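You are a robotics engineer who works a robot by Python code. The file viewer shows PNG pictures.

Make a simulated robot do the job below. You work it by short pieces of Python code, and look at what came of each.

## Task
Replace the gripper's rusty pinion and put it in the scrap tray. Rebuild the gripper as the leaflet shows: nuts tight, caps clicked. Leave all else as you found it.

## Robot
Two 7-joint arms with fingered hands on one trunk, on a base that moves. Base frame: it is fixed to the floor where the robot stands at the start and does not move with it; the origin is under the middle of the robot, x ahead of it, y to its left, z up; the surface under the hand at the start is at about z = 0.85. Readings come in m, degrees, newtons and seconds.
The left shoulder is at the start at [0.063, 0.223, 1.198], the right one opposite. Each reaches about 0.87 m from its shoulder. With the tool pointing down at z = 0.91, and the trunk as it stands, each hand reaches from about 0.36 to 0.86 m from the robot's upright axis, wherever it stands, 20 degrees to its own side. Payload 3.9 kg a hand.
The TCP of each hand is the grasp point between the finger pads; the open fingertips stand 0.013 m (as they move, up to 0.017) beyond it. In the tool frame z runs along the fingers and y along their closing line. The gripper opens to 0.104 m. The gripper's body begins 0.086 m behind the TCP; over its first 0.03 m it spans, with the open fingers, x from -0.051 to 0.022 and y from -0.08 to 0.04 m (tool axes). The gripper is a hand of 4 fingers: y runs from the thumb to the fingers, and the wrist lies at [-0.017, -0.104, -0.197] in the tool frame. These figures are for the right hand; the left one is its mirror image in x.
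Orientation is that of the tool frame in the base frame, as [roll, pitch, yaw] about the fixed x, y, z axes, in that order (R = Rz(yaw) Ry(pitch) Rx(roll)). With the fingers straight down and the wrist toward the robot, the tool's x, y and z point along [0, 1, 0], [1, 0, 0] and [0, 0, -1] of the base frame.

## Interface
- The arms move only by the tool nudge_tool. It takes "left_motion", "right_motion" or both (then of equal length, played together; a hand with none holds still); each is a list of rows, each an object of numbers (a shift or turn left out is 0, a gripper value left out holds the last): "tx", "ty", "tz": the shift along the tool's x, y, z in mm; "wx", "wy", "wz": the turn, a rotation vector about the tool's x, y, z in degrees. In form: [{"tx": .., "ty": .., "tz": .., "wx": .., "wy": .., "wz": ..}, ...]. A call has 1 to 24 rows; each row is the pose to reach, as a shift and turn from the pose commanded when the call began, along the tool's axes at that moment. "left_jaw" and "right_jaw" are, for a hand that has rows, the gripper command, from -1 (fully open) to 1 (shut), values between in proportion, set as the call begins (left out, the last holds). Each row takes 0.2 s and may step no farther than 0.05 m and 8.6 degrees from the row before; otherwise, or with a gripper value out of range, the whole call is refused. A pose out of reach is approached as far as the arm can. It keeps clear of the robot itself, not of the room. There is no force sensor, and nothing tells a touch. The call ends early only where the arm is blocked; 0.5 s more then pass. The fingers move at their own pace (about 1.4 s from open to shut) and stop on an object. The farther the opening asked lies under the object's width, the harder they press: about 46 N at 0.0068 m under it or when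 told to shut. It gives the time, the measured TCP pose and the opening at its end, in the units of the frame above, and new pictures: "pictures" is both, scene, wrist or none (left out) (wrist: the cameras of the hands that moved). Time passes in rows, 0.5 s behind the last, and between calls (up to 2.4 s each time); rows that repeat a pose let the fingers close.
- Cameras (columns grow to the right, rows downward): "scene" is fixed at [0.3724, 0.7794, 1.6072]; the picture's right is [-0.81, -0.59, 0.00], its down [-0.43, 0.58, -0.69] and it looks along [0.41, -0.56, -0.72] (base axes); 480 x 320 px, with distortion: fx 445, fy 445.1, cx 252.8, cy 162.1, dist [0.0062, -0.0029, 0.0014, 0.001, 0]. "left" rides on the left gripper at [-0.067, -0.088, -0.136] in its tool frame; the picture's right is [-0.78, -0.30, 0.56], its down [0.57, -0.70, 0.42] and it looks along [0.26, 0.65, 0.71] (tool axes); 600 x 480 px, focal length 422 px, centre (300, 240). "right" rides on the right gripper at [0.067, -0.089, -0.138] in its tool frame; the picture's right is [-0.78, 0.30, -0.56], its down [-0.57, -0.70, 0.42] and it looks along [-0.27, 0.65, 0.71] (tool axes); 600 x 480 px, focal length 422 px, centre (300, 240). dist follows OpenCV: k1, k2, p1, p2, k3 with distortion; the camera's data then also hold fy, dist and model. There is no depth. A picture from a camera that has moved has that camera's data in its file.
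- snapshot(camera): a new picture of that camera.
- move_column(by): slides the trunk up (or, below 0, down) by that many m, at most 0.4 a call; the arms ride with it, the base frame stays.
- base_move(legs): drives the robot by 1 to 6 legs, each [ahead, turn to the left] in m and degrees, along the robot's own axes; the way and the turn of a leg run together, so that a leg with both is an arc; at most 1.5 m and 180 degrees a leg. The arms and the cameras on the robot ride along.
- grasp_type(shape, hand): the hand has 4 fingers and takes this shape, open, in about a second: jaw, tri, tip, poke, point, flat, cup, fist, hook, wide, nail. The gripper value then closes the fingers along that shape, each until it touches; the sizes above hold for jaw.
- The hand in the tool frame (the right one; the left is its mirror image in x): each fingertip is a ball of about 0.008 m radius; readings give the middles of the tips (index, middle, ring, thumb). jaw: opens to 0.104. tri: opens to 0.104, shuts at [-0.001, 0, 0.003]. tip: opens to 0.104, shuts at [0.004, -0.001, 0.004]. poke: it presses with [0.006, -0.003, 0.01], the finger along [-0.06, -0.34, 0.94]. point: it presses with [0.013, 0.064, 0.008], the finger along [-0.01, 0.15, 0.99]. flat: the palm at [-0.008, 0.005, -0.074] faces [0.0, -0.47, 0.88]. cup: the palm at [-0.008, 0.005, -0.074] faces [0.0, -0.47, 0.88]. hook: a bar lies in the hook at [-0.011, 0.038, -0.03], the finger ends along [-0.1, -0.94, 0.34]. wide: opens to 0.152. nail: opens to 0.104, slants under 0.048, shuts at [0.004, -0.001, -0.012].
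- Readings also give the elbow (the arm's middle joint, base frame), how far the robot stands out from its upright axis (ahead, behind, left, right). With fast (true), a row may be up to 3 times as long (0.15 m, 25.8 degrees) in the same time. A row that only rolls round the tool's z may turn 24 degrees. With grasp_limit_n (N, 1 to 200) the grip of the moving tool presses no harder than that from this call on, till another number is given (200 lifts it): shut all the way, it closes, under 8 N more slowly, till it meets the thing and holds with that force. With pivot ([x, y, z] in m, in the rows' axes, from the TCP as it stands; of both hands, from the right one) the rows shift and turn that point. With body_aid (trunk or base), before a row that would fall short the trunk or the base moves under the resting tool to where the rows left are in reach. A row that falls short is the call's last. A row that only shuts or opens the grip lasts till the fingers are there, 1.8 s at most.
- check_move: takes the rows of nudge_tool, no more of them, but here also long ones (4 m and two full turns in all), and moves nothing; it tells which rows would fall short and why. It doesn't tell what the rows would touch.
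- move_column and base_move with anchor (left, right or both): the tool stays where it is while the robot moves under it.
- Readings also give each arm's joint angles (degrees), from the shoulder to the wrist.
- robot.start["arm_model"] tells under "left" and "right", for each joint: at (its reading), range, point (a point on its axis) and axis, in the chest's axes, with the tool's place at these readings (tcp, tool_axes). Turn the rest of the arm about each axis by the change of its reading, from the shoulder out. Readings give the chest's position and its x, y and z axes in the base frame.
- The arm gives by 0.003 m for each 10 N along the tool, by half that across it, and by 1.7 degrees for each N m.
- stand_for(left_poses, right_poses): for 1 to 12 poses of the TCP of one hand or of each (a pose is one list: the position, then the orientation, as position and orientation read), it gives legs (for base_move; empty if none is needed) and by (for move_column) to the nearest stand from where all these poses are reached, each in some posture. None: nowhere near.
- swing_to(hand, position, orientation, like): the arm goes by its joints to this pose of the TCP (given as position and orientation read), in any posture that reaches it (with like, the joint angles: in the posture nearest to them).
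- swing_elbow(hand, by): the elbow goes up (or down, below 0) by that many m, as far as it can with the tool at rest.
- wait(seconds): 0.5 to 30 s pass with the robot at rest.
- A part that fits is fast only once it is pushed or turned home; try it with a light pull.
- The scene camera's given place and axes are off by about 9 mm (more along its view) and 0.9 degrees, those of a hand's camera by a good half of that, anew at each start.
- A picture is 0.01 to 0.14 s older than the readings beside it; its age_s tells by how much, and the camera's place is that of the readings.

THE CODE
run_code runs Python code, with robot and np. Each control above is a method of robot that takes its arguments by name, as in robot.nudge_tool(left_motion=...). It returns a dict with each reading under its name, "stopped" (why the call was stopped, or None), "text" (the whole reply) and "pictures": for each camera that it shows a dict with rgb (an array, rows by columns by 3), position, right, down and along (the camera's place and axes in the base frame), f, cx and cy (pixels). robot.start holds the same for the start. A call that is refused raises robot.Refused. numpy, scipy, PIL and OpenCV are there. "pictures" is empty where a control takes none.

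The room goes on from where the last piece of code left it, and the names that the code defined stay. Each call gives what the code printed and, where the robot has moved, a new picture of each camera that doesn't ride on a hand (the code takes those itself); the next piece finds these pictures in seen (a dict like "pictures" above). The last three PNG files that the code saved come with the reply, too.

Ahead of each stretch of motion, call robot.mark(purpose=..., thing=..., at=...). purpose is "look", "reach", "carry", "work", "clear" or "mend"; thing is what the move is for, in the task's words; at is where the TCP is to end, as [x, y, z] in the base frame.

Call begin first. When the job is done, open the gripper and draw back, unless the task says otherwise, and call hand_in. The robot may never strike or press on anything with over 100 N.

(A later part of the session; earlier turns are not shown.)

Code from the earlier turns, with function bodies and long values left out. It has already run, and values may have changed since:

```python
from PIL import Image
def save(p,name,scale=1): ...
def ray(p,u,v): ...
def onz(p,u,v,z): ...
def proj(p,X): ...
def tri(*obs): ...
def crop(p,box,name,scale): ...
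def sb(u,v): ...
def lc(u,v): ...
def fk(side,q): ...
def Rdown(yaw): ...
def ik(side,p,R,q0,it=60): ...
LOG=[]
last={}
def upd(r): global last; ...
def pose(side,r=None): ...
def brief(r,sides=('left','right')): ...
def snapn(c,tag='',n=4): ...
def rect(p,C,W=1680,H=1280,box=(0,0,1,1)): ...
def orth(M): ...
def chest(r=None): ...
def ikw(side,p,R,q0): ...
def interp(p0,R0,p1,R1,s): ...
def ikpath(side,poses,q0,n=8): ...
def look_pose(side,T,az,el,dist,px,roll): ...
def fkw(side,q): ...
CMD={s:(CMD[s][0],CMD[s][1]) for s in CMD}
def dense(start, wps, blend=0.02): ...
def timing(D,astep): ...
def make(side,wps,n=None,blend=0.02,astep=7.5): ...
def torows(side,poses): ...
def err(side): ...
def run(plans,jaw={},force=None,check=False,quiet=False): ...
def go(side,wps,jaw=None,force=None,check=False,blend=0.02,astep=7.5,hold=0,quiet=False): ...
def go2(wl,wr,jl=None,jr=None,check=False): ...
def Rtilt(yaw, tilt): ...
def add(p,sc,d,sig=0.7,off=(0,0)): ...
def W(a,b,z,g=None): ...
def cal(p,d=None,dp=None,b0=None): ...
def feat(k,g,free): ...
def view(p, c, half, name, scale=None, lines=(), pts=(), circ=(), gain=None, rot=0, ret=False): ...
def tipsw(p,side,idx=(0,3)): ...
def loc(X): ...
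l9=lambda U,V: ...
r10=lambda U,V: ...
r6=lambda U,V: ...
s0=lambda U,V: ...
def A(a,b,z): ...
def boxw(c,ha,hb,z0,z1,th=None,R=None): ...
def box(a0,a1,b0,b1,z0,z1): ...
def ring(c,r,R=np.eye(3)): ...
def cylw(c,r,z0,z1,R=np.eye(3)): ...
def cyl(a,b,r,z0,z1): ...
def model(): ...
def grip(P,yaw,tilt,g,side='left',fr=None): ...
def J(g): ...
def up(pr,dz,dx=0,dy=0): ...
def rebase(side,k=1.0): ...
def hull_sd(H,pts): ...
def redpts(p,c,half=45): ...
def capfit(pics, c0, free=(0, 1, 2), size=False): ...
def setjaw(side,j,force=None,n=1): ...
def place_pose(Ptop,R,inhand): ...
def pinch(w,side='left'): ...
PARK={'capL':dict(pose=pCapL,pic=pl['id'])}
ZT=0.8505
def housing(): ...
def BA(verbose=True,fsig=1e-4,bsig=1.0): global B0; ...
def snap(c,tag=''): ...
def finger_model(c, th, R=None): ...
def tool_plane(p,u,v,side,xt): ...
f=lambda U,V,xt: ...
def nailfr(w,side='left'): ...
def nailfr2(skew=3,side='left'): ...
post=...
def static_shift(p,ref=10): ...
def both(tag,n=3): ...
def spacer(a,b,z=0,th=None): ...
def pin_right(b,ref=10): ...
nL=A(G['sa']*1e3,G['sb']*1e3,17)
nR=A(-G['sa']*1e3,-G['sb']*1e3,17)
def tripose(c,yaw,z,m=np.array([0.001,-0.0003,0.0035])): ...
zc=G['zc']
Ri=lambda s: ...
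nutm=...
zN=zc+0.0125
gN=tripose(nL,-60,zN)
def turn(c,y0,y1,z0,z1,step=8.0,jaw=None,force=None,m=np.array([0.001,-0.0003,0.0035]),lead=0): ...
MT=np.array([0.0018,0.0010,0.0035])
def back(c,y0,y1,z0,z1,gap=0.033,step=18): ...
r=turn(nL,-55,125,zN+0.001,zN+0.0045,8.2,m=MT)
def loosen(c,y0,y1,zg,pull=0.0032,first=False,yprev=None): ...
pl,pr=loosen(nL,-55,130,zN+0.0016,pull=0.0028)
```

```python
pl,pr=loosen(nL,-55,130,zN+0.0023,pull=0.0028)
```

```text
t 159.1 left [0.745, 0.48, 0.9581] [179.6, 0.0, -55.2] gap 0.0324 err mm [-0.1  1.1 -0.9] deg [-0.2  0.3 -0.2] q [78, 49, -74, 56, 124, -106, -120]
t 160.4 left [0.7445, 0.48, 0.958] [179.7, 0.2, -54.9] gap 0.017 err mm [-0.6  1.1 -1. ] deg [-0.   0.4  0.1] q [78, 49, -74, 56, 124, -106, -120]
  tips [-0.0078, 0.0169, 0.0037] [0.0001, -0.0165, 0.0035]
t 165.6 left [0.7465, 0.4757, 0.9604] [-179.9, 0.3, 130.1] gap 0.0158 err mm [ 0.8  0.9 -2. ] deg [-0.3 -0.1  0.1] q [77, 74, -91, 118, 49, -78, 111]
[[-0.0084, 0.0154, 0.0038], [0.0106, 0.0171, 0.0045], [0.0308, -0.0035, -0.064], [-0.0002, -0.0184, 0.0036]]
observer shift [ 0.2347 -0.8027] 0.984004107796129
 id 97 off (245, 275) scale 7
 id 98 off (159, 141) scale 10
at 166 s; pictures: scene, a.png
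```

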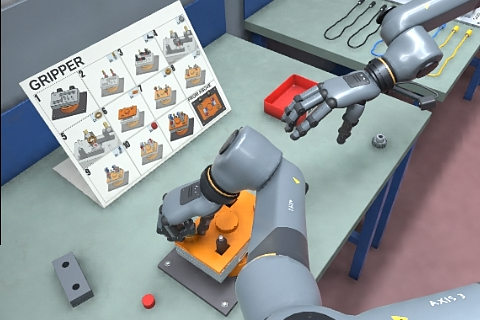

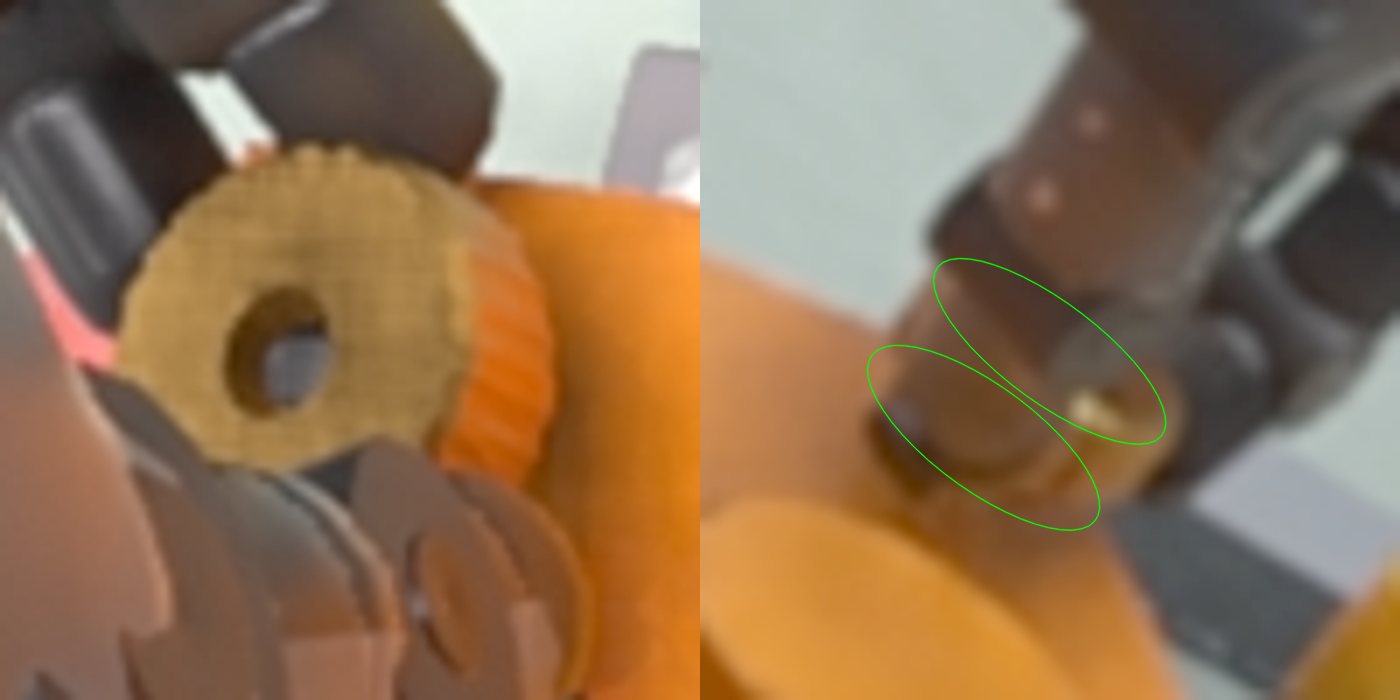

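```python
z0=CMD['left'][0][2]-0.0035
robot.mark(purpose='work',thing='left thumb nut',at=tripose(nL,136,z0+0.004,MT)[0].tolist())
r=turn(nL,130,136,z0,z0+0.004,3,m=MT);print(r['left_fingertips'])
pl,pr=both('nutL lift',2)
Image.fromarray(np.hstack([view(pl,(295,325),(50,50),'',7,gain=0.8,ret=True),view(pr,nL,(35,35),'',10,lines=nutm(nL),gain=0.7,ret=True)])).save('a.png')
```

```text
t 166.4 left [0.7465, 0.4751, 0.9594] [179.9, -0.1, 135.9] gap 0.0153 err mm [ 0.6  0.3 -7. ] deg [ 0.1  0.  -0.1] q [77, 72, -90, 117, 51, -82, 115]
[[-0.0084, 0.0154, 0.0038], [0.0106, 0.0171, 0.0045], [0.0308, -0.0035, -0.064], [-0.0002, -0.0184, 0.0036]]
observer shift [ 0.341  -0.2262] 0.9811376223203977
 id 99 off (245, 275) scale 7
 id 100 off (159, 142) scale 10
at 166 s; pictures: scene, a.png
```

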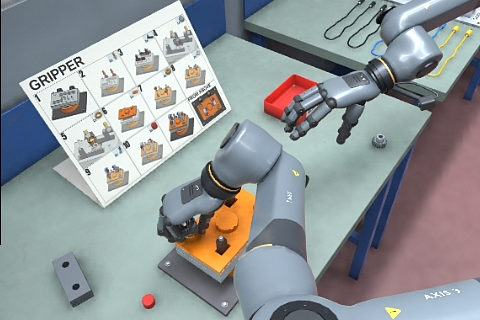

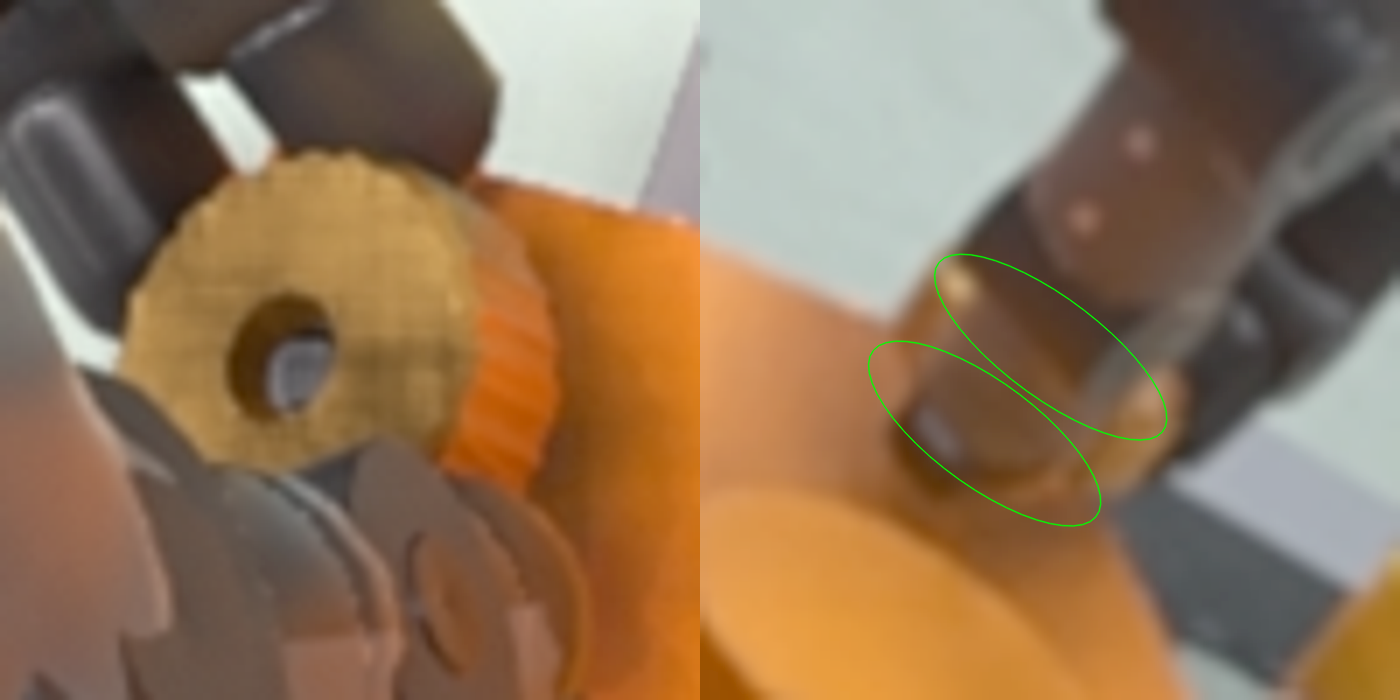

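```python
robot.mark(purpose='work',thing='left thumb nut',at=gN[0].tolist())
go('left',[(*tripose(nL,136,zN+0.0035,MT),0.004)])
back(nL,136,-55,zN+0.0035,zN+0.003)
p1,_=both('nutL back5',2)
setjaw('left',1,30)
r=turn(nL,-55,130,zN+0.003,zN+0.0064,8.3,m=MT);print(r['left_fingertips'])
pl,pr=both('nut stroke',2)
Image.fromarray(np.hstack([view(p1,(290,320),(50,50),'',7,gain=0.8,lines=nutm(nL),ret=True),view(pl,(295,325),(50,50),'',7,gain=0.8,ret=True)])).save('a.png')
view(pr,nL,(35,35),'b.png',10,lines=nutm(nL),gain=0.7)
```

```text
t 166.9 left [0.7465, 0.4755, 0.9589] [179.7, 0.1, 135.9] gap 0.0154 err mm [ 0.6  0.7 -1.3] deg [ 0.1 -0.3 -0.1] q [77, 72, -90, 116, 51, -82, 115]
t 171.3 left [0.7461, 0.4795, 0.9596] [179.8, 0.0, -55.0] gap 0.0334 err mm [ 1.   0.6 -0.1] deg [-0.1  0.2  0. ] q [79, 50, -75, 57, 125, -105, -120]
t 172.8 left [0.744, 0.4802, 0.9585] [179.9, 0.0, -55.0] gap 0.0177 err mm [-1.1  1.3 -1.2] deg [-0.1  0.1  0. ] q [78, 50, -75, 57, 125, -105, -120]
  tips [-0.0087, 0.016, 0.0044] [-0.0004, -0.0185, 0.0026]
t 178.1 left [0.7467, 0.4743, 0.9615] [179.9, 0.4, 129.7] gap 0.0169 err mm [ 1.  -0.5 -1.6] deg [-0.2 -0.3 -0.3] q [80, 74, -94, 118, 50, -76, 112]
[[-0.0082, 0.0146, 0.0032], [0.0113, 0.0176, 0.0046], [0.03, -0.0055, -0.0632], [-0.0004, -0.0185, 0.0026]]
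observer shift [ 0.2441 -0.7423] 0.9822592571711031
 id 101 off (240, 270) scale 7
 id 103 off (245, 275) scale 7
b.png id 104 off (159, 141) scale 10
at 178 s; pictures: scene, a.png, b.png
```

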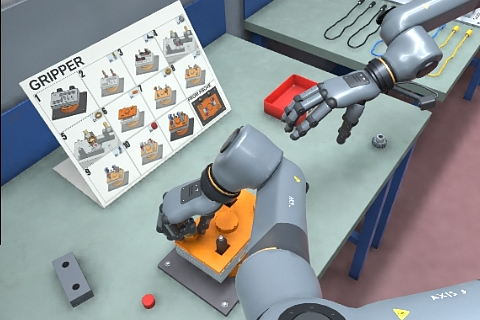

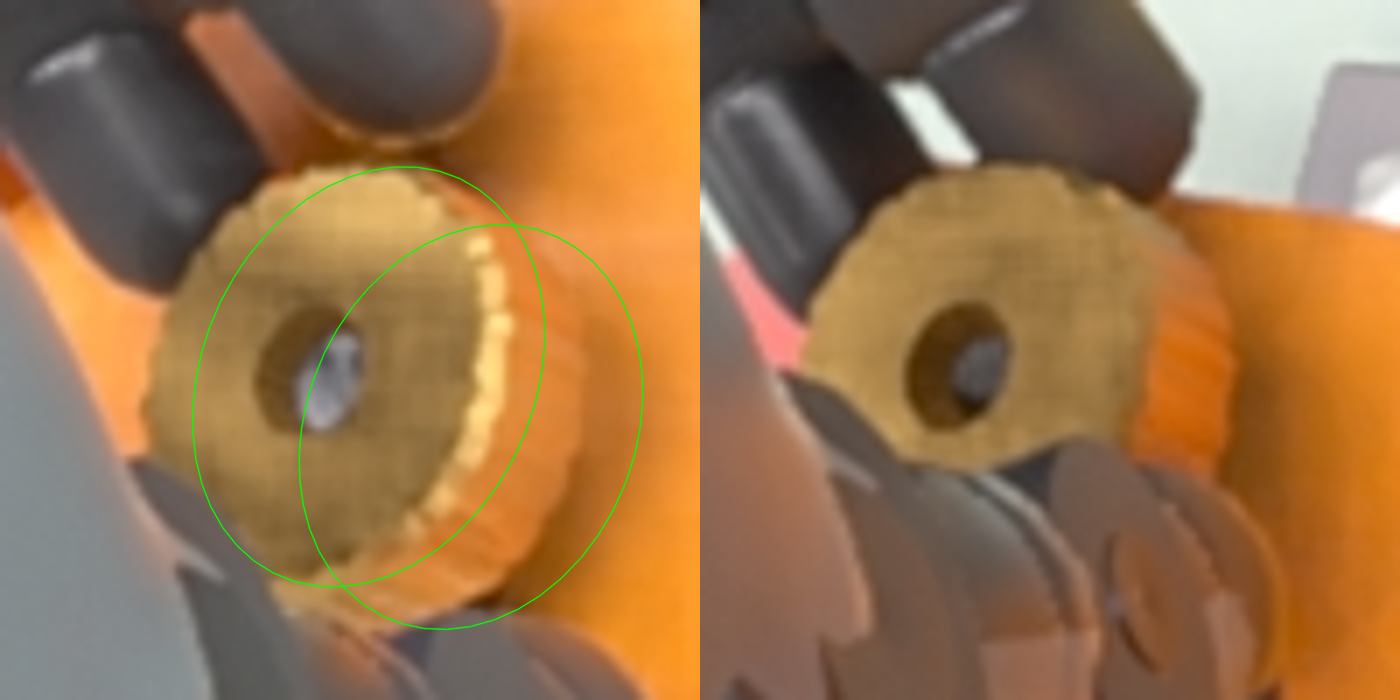

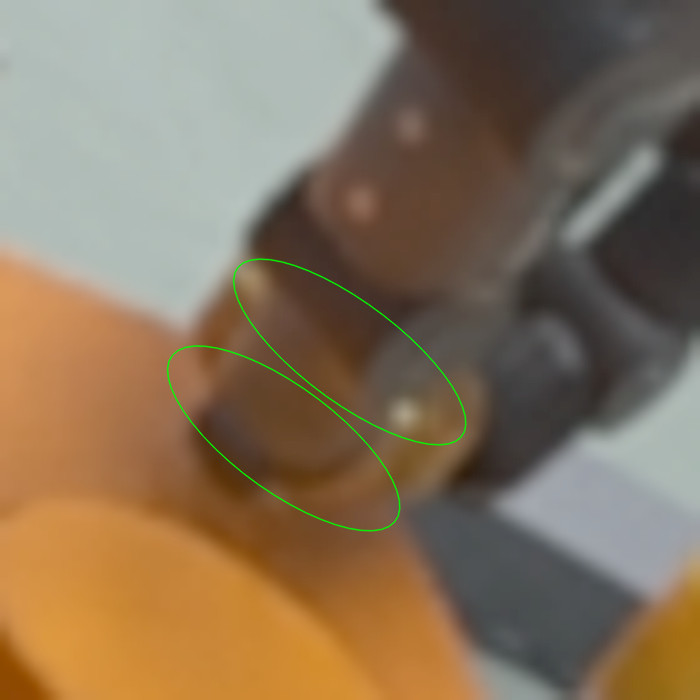

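```python
pl,pr=loosen(nL,-55,130,zN+0.004,pull=0.003)
```

```text
t 182.4 left [0.7458, 0.4799, 0.9612] [179.9, -0.1, -55.0] gap 0.0332 err mm [0.7 1.  0.5] deg [-0.1  0.  -0. ] q [78, 49, -76, 56, 125, -105, -121]
t 183.9 left [0.7445, 0.4802, 0.9608] [180.0, 0.0, -55.0] gap 0.02 err mm [-0.6  1.3  0.1] deg [0. 0. 0.] q [78, 49, -76, 56, 125, -105, -121]
  tips [-0.0083, 0.0177, 0.0044] [0.0001, -0.0187, 0.0025]
t 189.3 left [0.7463, 0.473, 0.9618] [179.9, 0.5, 130.0] gap 0.017 err mm [ 0.6 -1.8 -2.5] deg [-0.3 -0.4  0. ] q [83, 74, -97, 119, 51, -76, 112]
[[-0.0079, 0.0147, 0.0043], [0.0109, 0.0179, 0.003], [0.0306, -0.0055, -0.0638], [0.0007, -0.0183, 0.0013]]
observer shift [ 0.4217 -0.3717] 0.9829650341288072
 id 105 off (245, 275) scale 7
 id 106 off (159, 142) scale 10
at 189 s; pictures: scene, a.png
```

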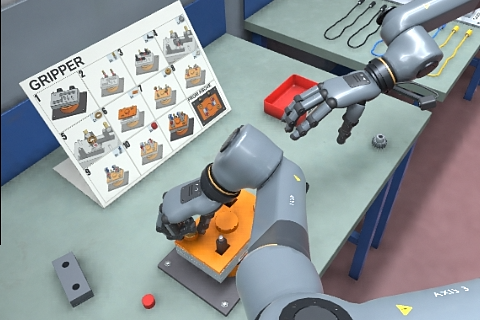

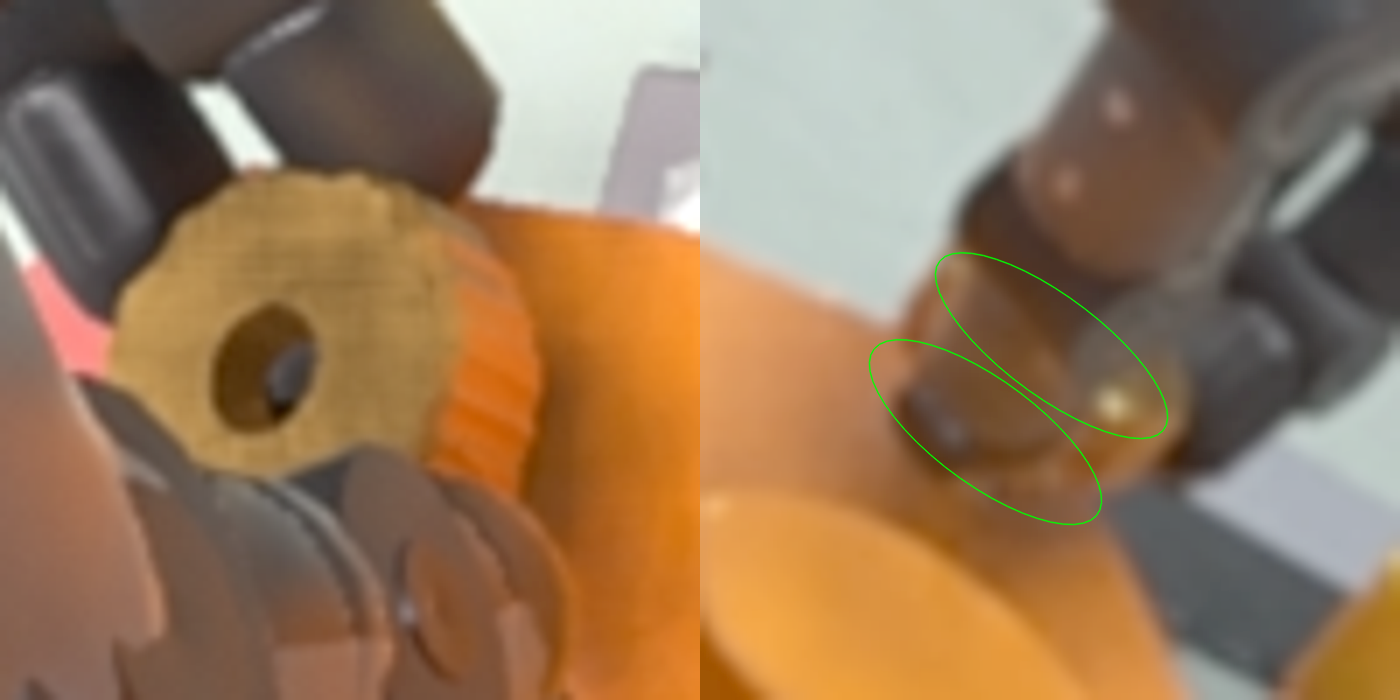

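```python
back(nL,130,-55,zN+0.0055,zN+0.0048)
p2,pr=both('nutL back7',3)
Image.fromarray(np.hstack([view(p,(290,320),(50,50),'',7,gain=0.8,lines=nutm(nL,dz),ret=True) for p,dz in((p1,4),(p2,5.6))])).save('a.png')
view(pr,nL,(35,35),'b.png',10,lines=nutm(nL,5.6),gain=0.7)
print(last['chest position'],last['left_elbow'])
```

```text
t 192.9 left [0.7456, 0.4796, 0.961] [179.8, -0.1, -55.0] gap 0.0306 err mm [ 0.5  0.7 -0.5] deg [-0.2  0.1 -0. ] q [79, 49, -77, 56, 125, -104, -121]
 id 101 off (240, 270) scale 7
 id 107 off (240, 270) scale 7
b.png id 108 off (160, 142) scale 10
[0.1557, 0.2145, 1.2088] [0.4961, 0.5735, 1.2218]
at 193 s; pictures: scene, a.png, b.png
```

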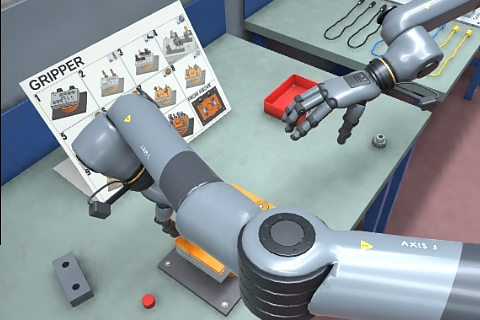

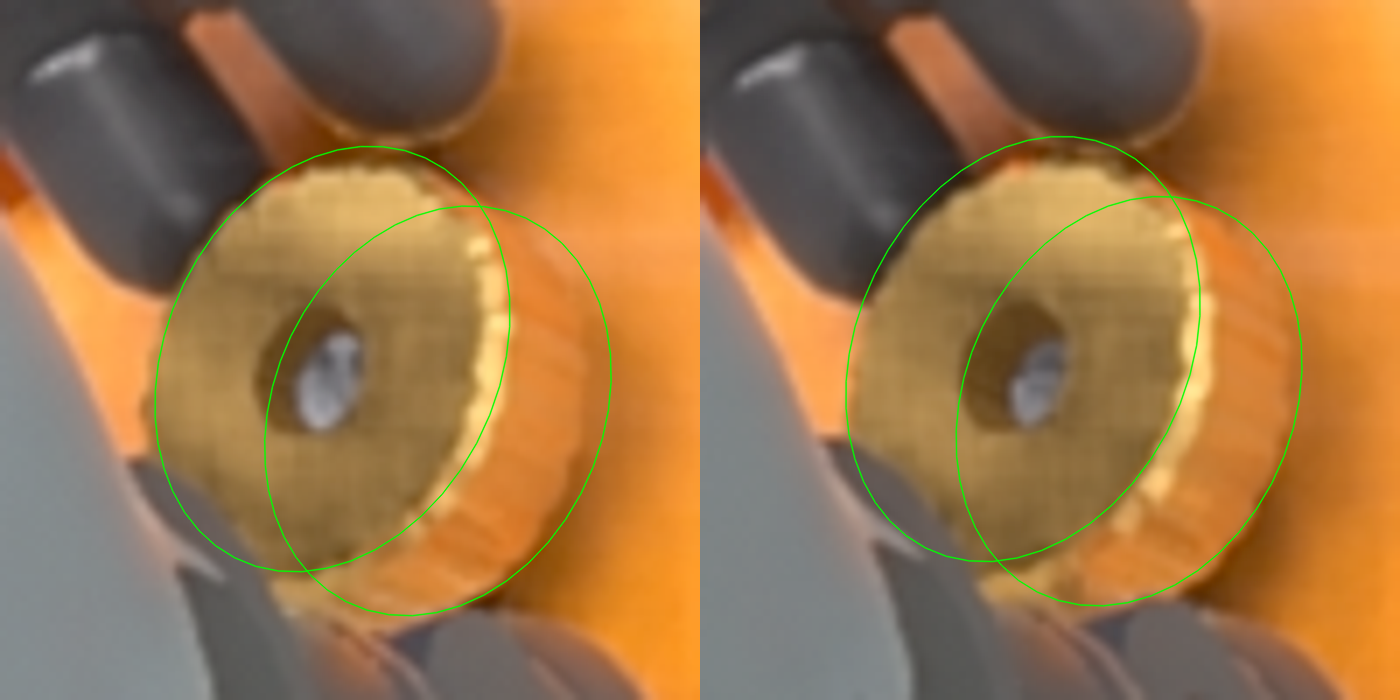

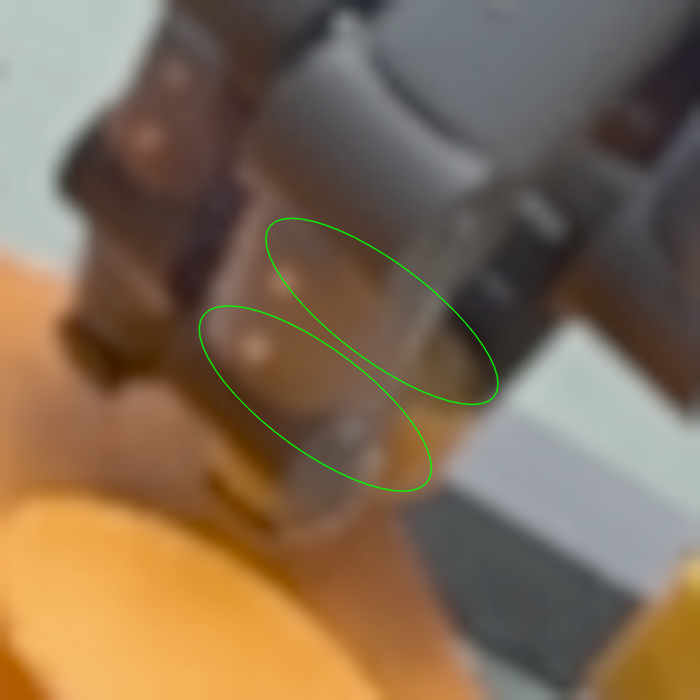

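```python
PITCH=0.00145
NUT={'L':dict(c=nL,deg=1291,y=(-55,140)),'R':dict(c=nR,deg=0,y=(-90,105))}
STRIP=[]
def stroke_out(k,regrip=True,pull=0.004):
    N=NUT[k];c=N['c'];y0,y1=N['y'];zg=zN+PITCH*N['deg']/360-0.0003
    if regrip: back(c,y1,y0,CMD['left'][0][2]-0.0035-0.002,zg)
    r=run({'left':[CMD['left']]},{'left':1},30,quiet=True);z_g=r['left_position'][2]
    r=turn(c,y0,y1,zg,zg+pull+PITCH*(y1-y0)/360,8.5,m=MT);N['deg']+=y1-y0
    pl,pr=both('nut stroke',2);ez=err('left')[0][2]
    STRIP.append(np.vstack([view(pl,(295,325),(50,50),'',4,gain=0.8,ret=True),view(pr,c+[0,0,0.005],(40,40),'',5,lines=nutm(c,1e3*PITCH*N['deg']/360),gain=0.7,ret=True)]))
    Image.fromarray(np.hstack(STRIP[-4:])).save('a.png')
    print('== deg',N['deg'],'ez',round(ez,1),'rise',round((r['left_position'][2]-z_g)*1e3,1),'gap',r['left_finger_gap'])
    return ez
robot.mark(purpose='work',thing='left thumb nut',at=gN[0].tolist())
for i in range(3):
    ez=stroke_out('L',regrip=i>0)
    if ez>-2.2 or last['stopped']: break
```

```text
t 200.1 left [0.7457, 0.4749, 0.969] [179.8, 0.6, 139.9] gap 0.0166 err mm [-0.3  0.   2.6] deg [-0.2 -0.6 -0.1] q [85, 71, -97, 117, 56, -82, 120]
 id 109 off (245, 275) scale 4
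 id 110 off (158, 134) scale 5
== deg 1486 ez 2.6 rise 9.3 gap 0.0166
at 200 s; pictures: scene, a.png
```

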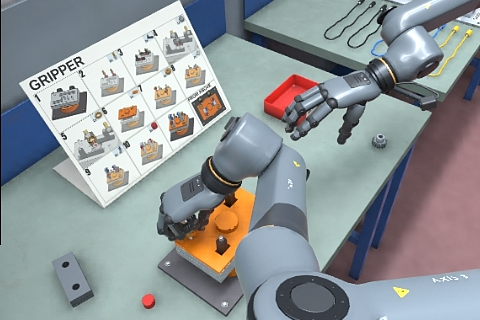

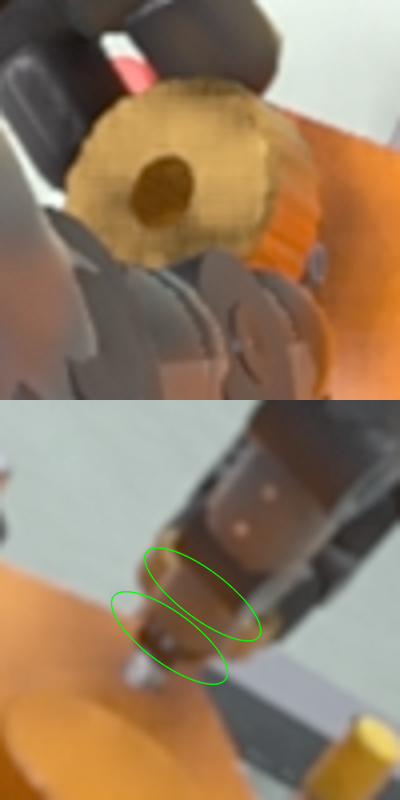

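```python
p0=CMD['left'];tgt=tripose(nL,100,zc+0.045,MT)
robot.mark(purpose='carry',thing='left thumb nut',at=tgt[0].tolist())
r=go('left',[(*up(p0,0.014),0.004,0.003),(*tgt,0.006)]);print(r['left_fingertips'])
pl,pr=both('nutL off',3)
view(pl,(320,320),(90,80),'a.png',6,gain=0.8,lines=nutm(nL,33))
view(pr,nL+[0,0,0.012],(45,45),'b.png',11,lines=nutm(nL,33),gain=0.6)
```

```text
t 203.2 left [0.7446, 0.4768, 0.9885] [179.8, -0.1, 100.2] gap 0.0167 err mm [-0.   1.9 -0.7] deg [ 0.1 -0.2  0.2] q [84, 85, -97, 122, 50, -55, 83]
[[-0.0082, 0.0175, 0.004], [0.0111, 0.018, 0.0041], [0.0295, -0.0045, -0.0647], [0.0009, -0.0179, 0.0029]]
a.png id 111 off (230, 240) scale 6
b.png id 112 off (157, 123) scale 11
at 203 s; pictures: scene, a.png, b.png
```

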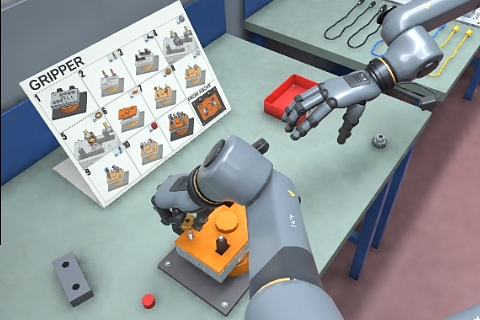

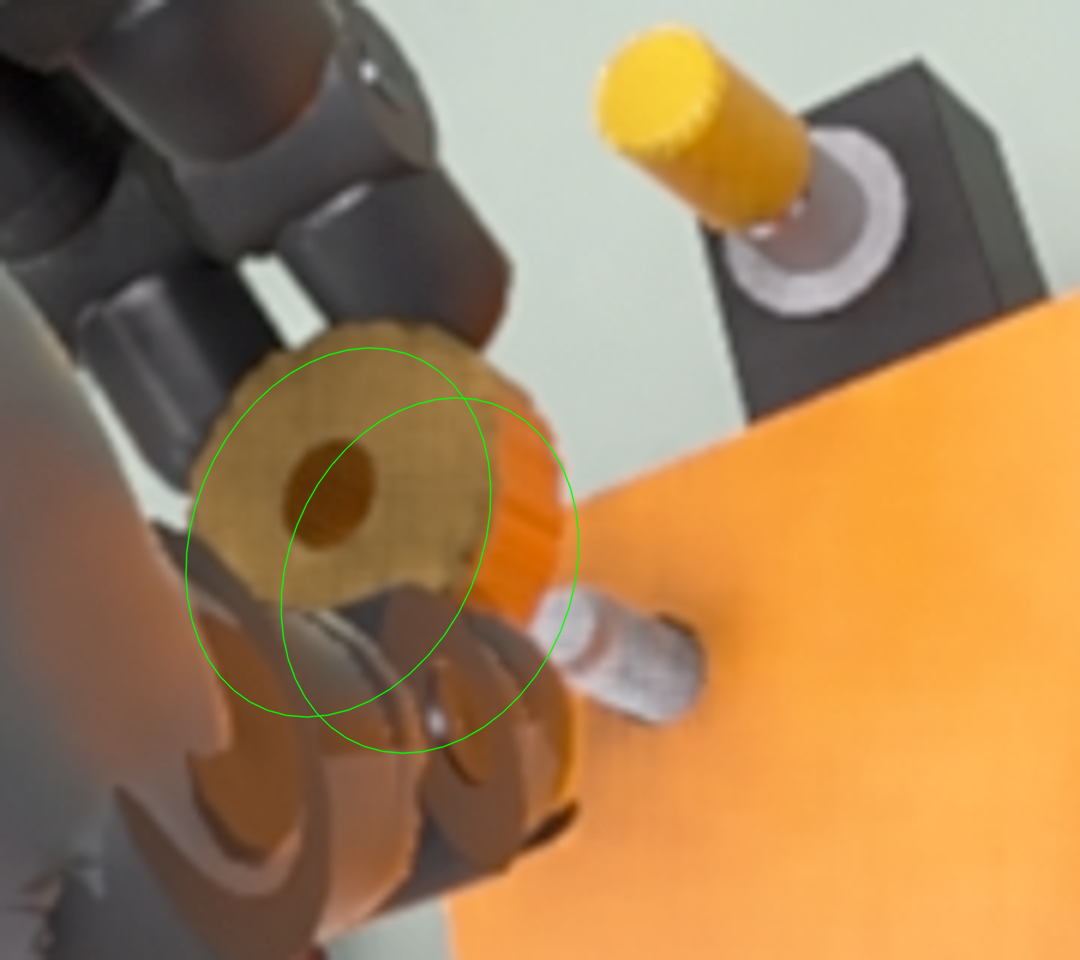

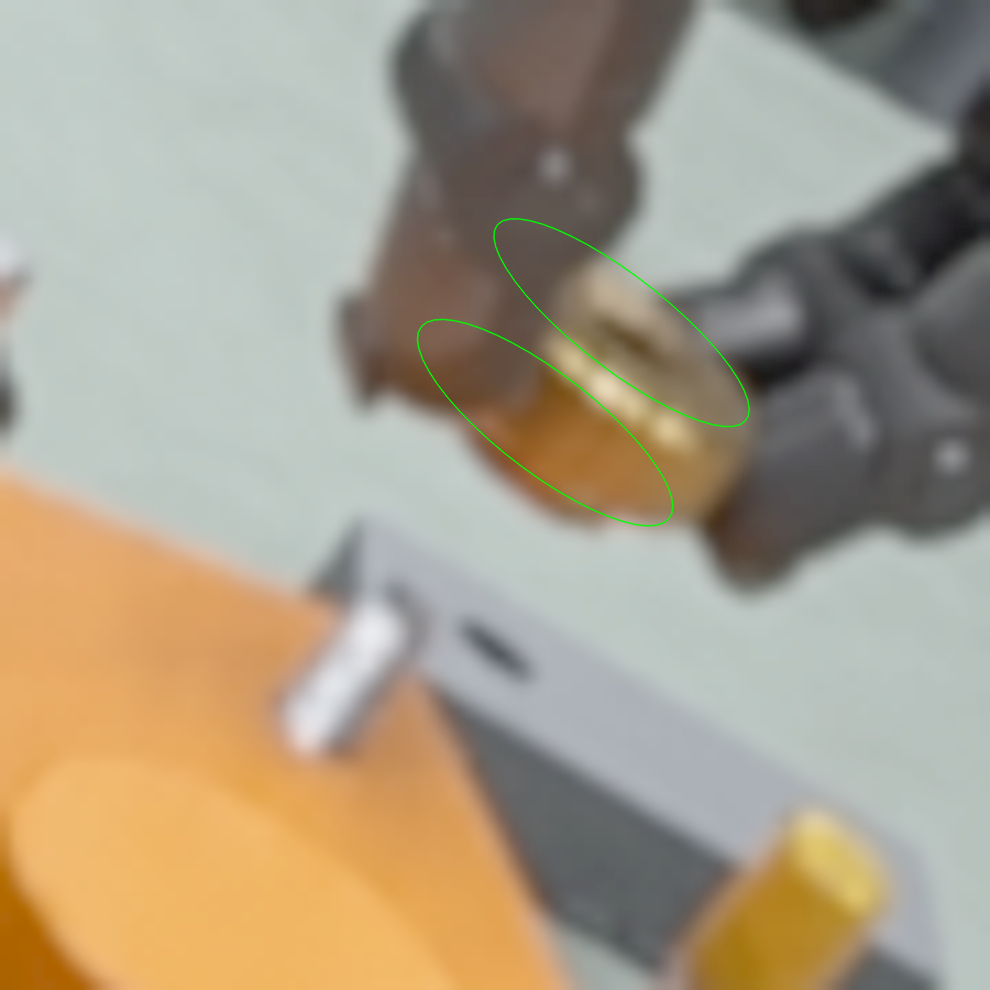

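```python
pNL=tripose([0.692,0.588],95,ZT+0.0118,MT)
wl=[([0.73,0.52,0.99],CMD['left'][1],0.02,0.02),([0.695,0.585,0.95],pNL[1],0.03,0.03),(*up(pNL,0.016),0.025,0.008),(*pNL,0.006)]
r=go('left',wl,check=True)
if 'every row is in reach' in r['text']:
    robot.mark(purpose='carry',thing='left thumb nut',at=pNL[0].tolist())
    r=go('left',wl);print(r['left_fingertips'],r['left_elbow'])
    p0=snapn('left','nutL down',2)
    robot.mark(purpose='clear',thing='left thumb nut',at=pNL[0].tolist())
    setjaw('left',J(0.036))
    pl,pr=both('nutL released');PARK['nutL']=dict(pose=pNL,pic=pl['id'])
    m=cylw([0.692,0.588,ZT],13.7,5,16.5)
    Image.fromarray(np.hstack([view(p,(310,320),(75,90),'',5,lines=m,gain=0.8,ret=True) for p in(p0,pl)])).save('a.png')
    view(pr,A(0,0,15),90,'b.png',7,lines=post(-26,46.8)+post(27,-44)+cylw(nL,4,-17,-2),gain=0.8)
```

```text
[11] every row is in reach
left fingertips at the last pose, as now bent (base frame): [[0.709, 0.581, 0.862], [0.709, 0.6, 0.862], [0.685, 0.617, 0.93], [0.674, 0.587, 0.863]]
t 205.7 left [0.6915, 0.5866, 0.8646] [-179.9, 0.0, 95.2] gap 0.0167 err mm [ 0.3  0.5 -1.2] deg [-0.   0.1  0.2] q [67, 94, -106, 116, 27, -30, 86]
[[-0.0082, 0.0175, 0.004], [0.0111, 0.018, 0.0041], [0.0295, -0.0045, -0.0647], [0.0009, -0.0179, 0.0029]] [0.321, 0.713, 1.258]
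t 207.1 left [0.6914, 0.5866, 0.865] [-179.9, 0.0, 95.2] gap 0.0363 err mm [ 0.2  0.5 -0.8] deg [-0.   0.1  0.2] q [68, 94, -106, 116, 27, -30, 86]
  tips [-0.0096, 0.0257, 0.0036] [0.0005, -0.0271, 0.0028]
 id 113 off (235, 230) scale 5
 id 114 off (235, 230) scale 5
b.png id 115 off (92, 116) scale 7
at 207 s; pictures: scene, a.png, b.png
```

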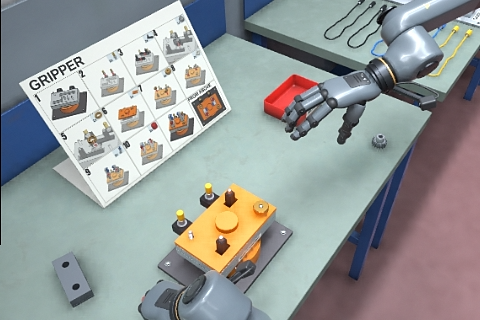

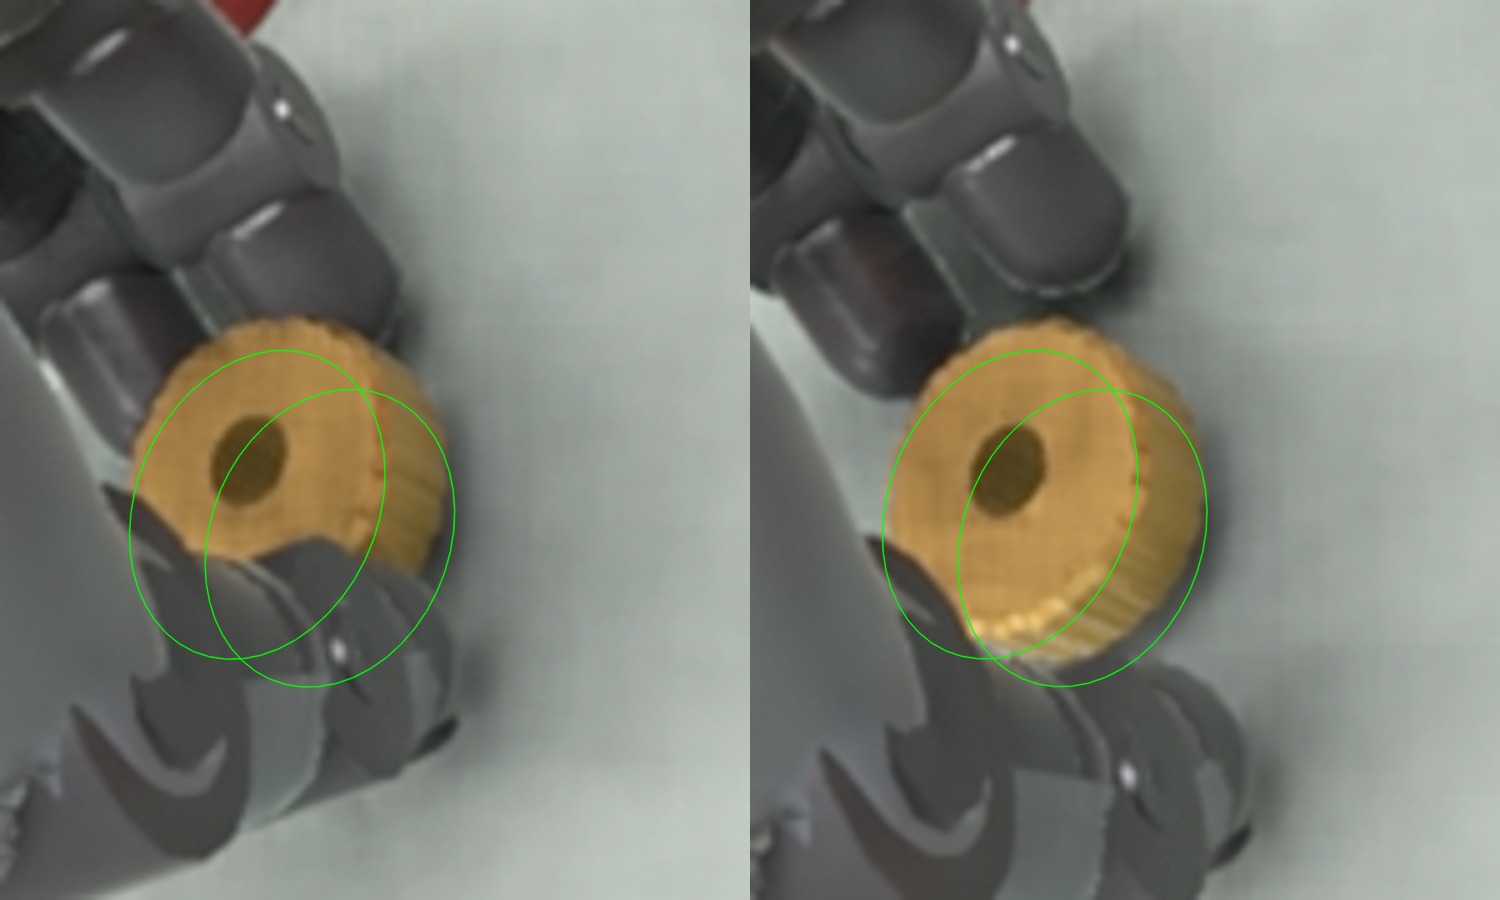

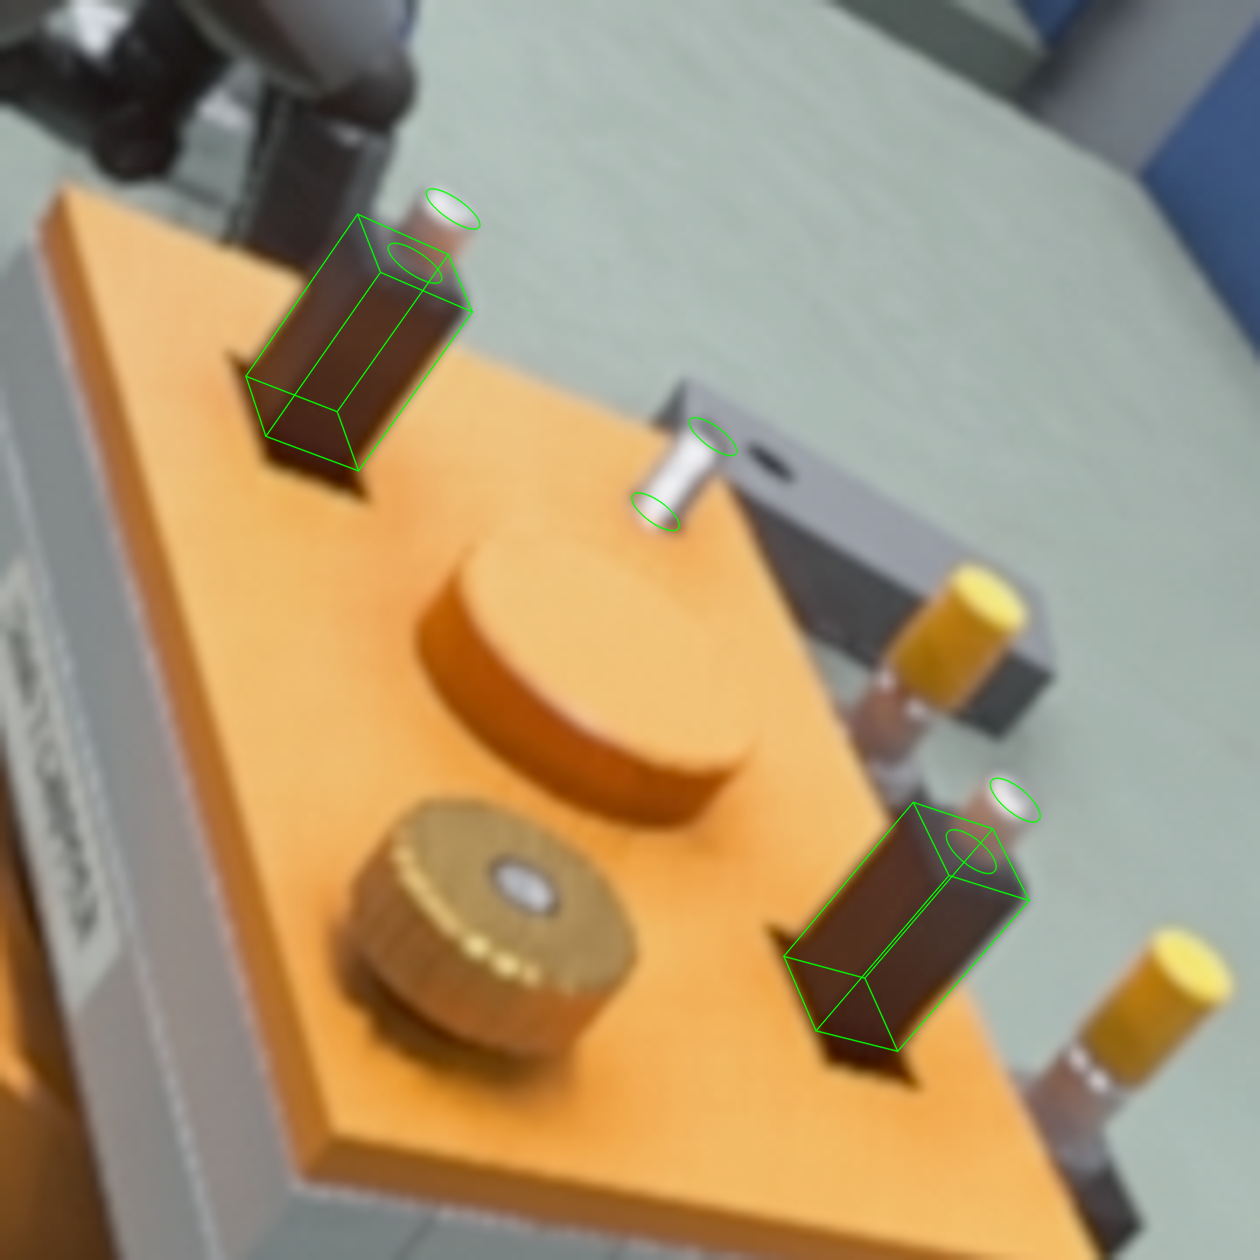

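```python
PARK['nutL'].update(c=onz(cal(LOG[114]),235+(1008-750)/5,230+471/5,ZT+0.0165));print(PARK['nutL']['c'])
gN=tripose(nR,-85,zN,MT)
def Ryaw(y): return Rdown(y)
wl=[(CMD['left'][0]+[0,0,0.03],Rdown(93),0.02,0.015),([0.665,0.56,1.0],Rdown(45),0.04,0.04),([0.672,0.40,1.015],Rdown(-45),0.04,0.03),(*up(gN,0.035),0.03,0.01),(*gN,0.012)]
ps=make('left',wl,astep=8.3);print(len(ps))
run({'left':ps[::2]+[gN]+[tripose(nR,y,zN,MT) for y in range(-65,116,20)]},check=True);
```

```text
[0.6945 0.5871 0.867 ]
26
[24] left hand would fall short: row 13, 14, 15 (row 13: the arm would meet the other arm; short by 0.006 m and 92.0 degrees; another posture of the arm reaches the last pose; with body_aid the robot looks for a place from which the rows are in reach)
left fingertips at the last pose, as now bent (base frame): [[0.704, 0.359, 0.953], [0.696, 0.377, 0.953], [0.658, 0.381, 1.012], [0.653, 0.345, 0.954]]
at 207 s; pictures: scene
```

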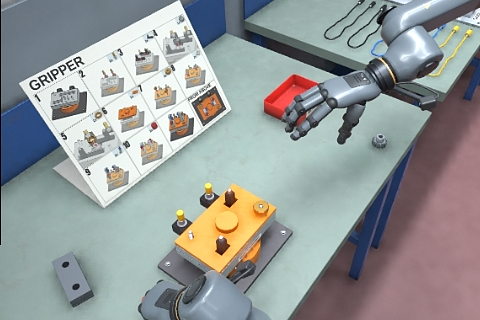

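```python
for y0 in(-45,-60,-75):
    gN=tripose(nR,y0,zN,MT)
    wl=[(CMD['left'][0]+[0,0,0.03],Rdown(93),0.02,0.015),([0.665,0.56,1.0],Rdown(50),0.04,0.04),([0.672,0.40,1.015],Rdown(y0+35),0.04,0.03),(*up(gN,0.035),0.03,0.01),(*gN,0.012)]
    ps=make('left',wl,astep=8.3)
    print(y0);run({'left':ps[1::3]+[gN]+[tripose(nR,y,zN,MT) for y in np.arange(y0+15,y0+211,15)]},check=True)
```

```text
-45
[22] every row is in reach
left fingertips at the last pose, as now bent (base frame): [[0.694, 0.38, 0.953], [0.675, 0.385, 0.953], [0.648, 0.358, 1.012], [0.672, 0.331, 0.954]]
-60
[23] every row is in reach
left fingertips at the last pose, as now bent (base frame): [[0.699, 0.375, 0.953], [0.682, 0.385, 0.953], [0.649, 0.366, 1.012], [0.665, 0.333, 0.954]]
-75
[23] every row is in reach
left fingertips at the last pose, as now bent (base frame): [[0.703, 0.369, 0.953], [0.688, 0.383, 0.953], [0.652, 0.373, 1.012], [0.659, 0.337, 0.954]]
at 207 s; pictures: scene
```

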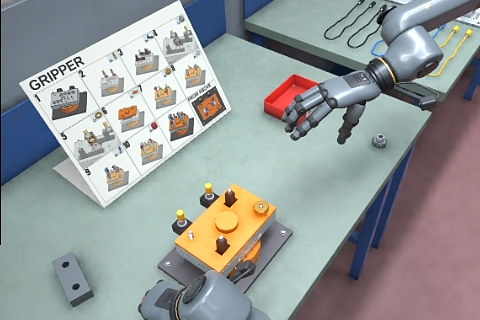

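```python
f=lambda U,V,xt:(tool_plane(LOG[82],135+U/9,117+V/9,'left',xt)*1000).round(1)
print('mid DIP',f(472,615,0.020),'PIP',f(570,417,0.021))
f=lambda U,V,xt:(tool_plane(LOG[112],157+U/11,123+V/11,'left',xt)*1000).round(1)
print('closed: idx DIP',f(950,457,-0.018),'thumb IP',f(553,163,-0.011))
```

```text
mid DIP [20.  41.9 -7. ] PIP [ 21.   53.4 -34.5]
closed: idx DIP [-18.   25.7  -9.7] thumb IP [-11.  -27.7 -18.3]
at 207 s; pictures: none, as the robot has not moved
```

```python
NUT['R']['y']=(-75,100);NUT['R']['gap']=0.028;NUT['L']['gap']=0.031
y0=-75;gN=tripose(nR,y0,zN-0.0003,MT)
wl=[(CMD['left'][0]+[0,0,0.03],Rdown(93),0.02,0.015),([0.665,0.56,1.0],Rdown(50),0.04,0.04),([0.672,0.40,1.015],Rdown(y0+35),0.04,0.03),(*up(gN,0.035),0.03,0.01),(*gN,0.012)]
ps=make('left',wl,astep=8.3);print(len(ps))
robot.mark(purpose='reach',thing='right thumb nut',at=gN[0].tolist())
r=go('left',wl,astep=8.3)
pl,pr=both('nutR open');print([loc(t[0]) for t in tipsw(pl,'left',(0,1,3))],r['left_elbow'])
view(pl,(320,300),(120,120),'a.png',4,lines=nutm(nR),circ=tipsw(pl,'left',(0,1,3)),gain=0.8)
save(pr,'b.png',2)
```

```text
25
t 212.4 left [0.6772, 0.3596, 0.9611] [179.7, 0.0, -74.9] gap 0.0362 err mm [ 0.   0.1 -1.2] deg [-0.1  0.3  0.1] q [88, 49, -88, 82, 132, -96, -119]
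t 213.0 left [0.6765, 0.3615, 0.9554] [179.8, 0.0, -74.9] gap 0.0362 err mm [-0.7  2.  -1. ] deg [-0.1  0.2  0.1] q [88, 49, -89, 82, 133, -95, -119]
[array([-61.2, -53.7,  11.2]), array([-56.5, -73.7,  11.3]), array([ -7.7, -49.2,  11.8])] [0.5017, 0.559, 1.2574]
a.png id 116 off (200, 180) scale 4
at 213 s; pictures: scene, a.png, b.png
```

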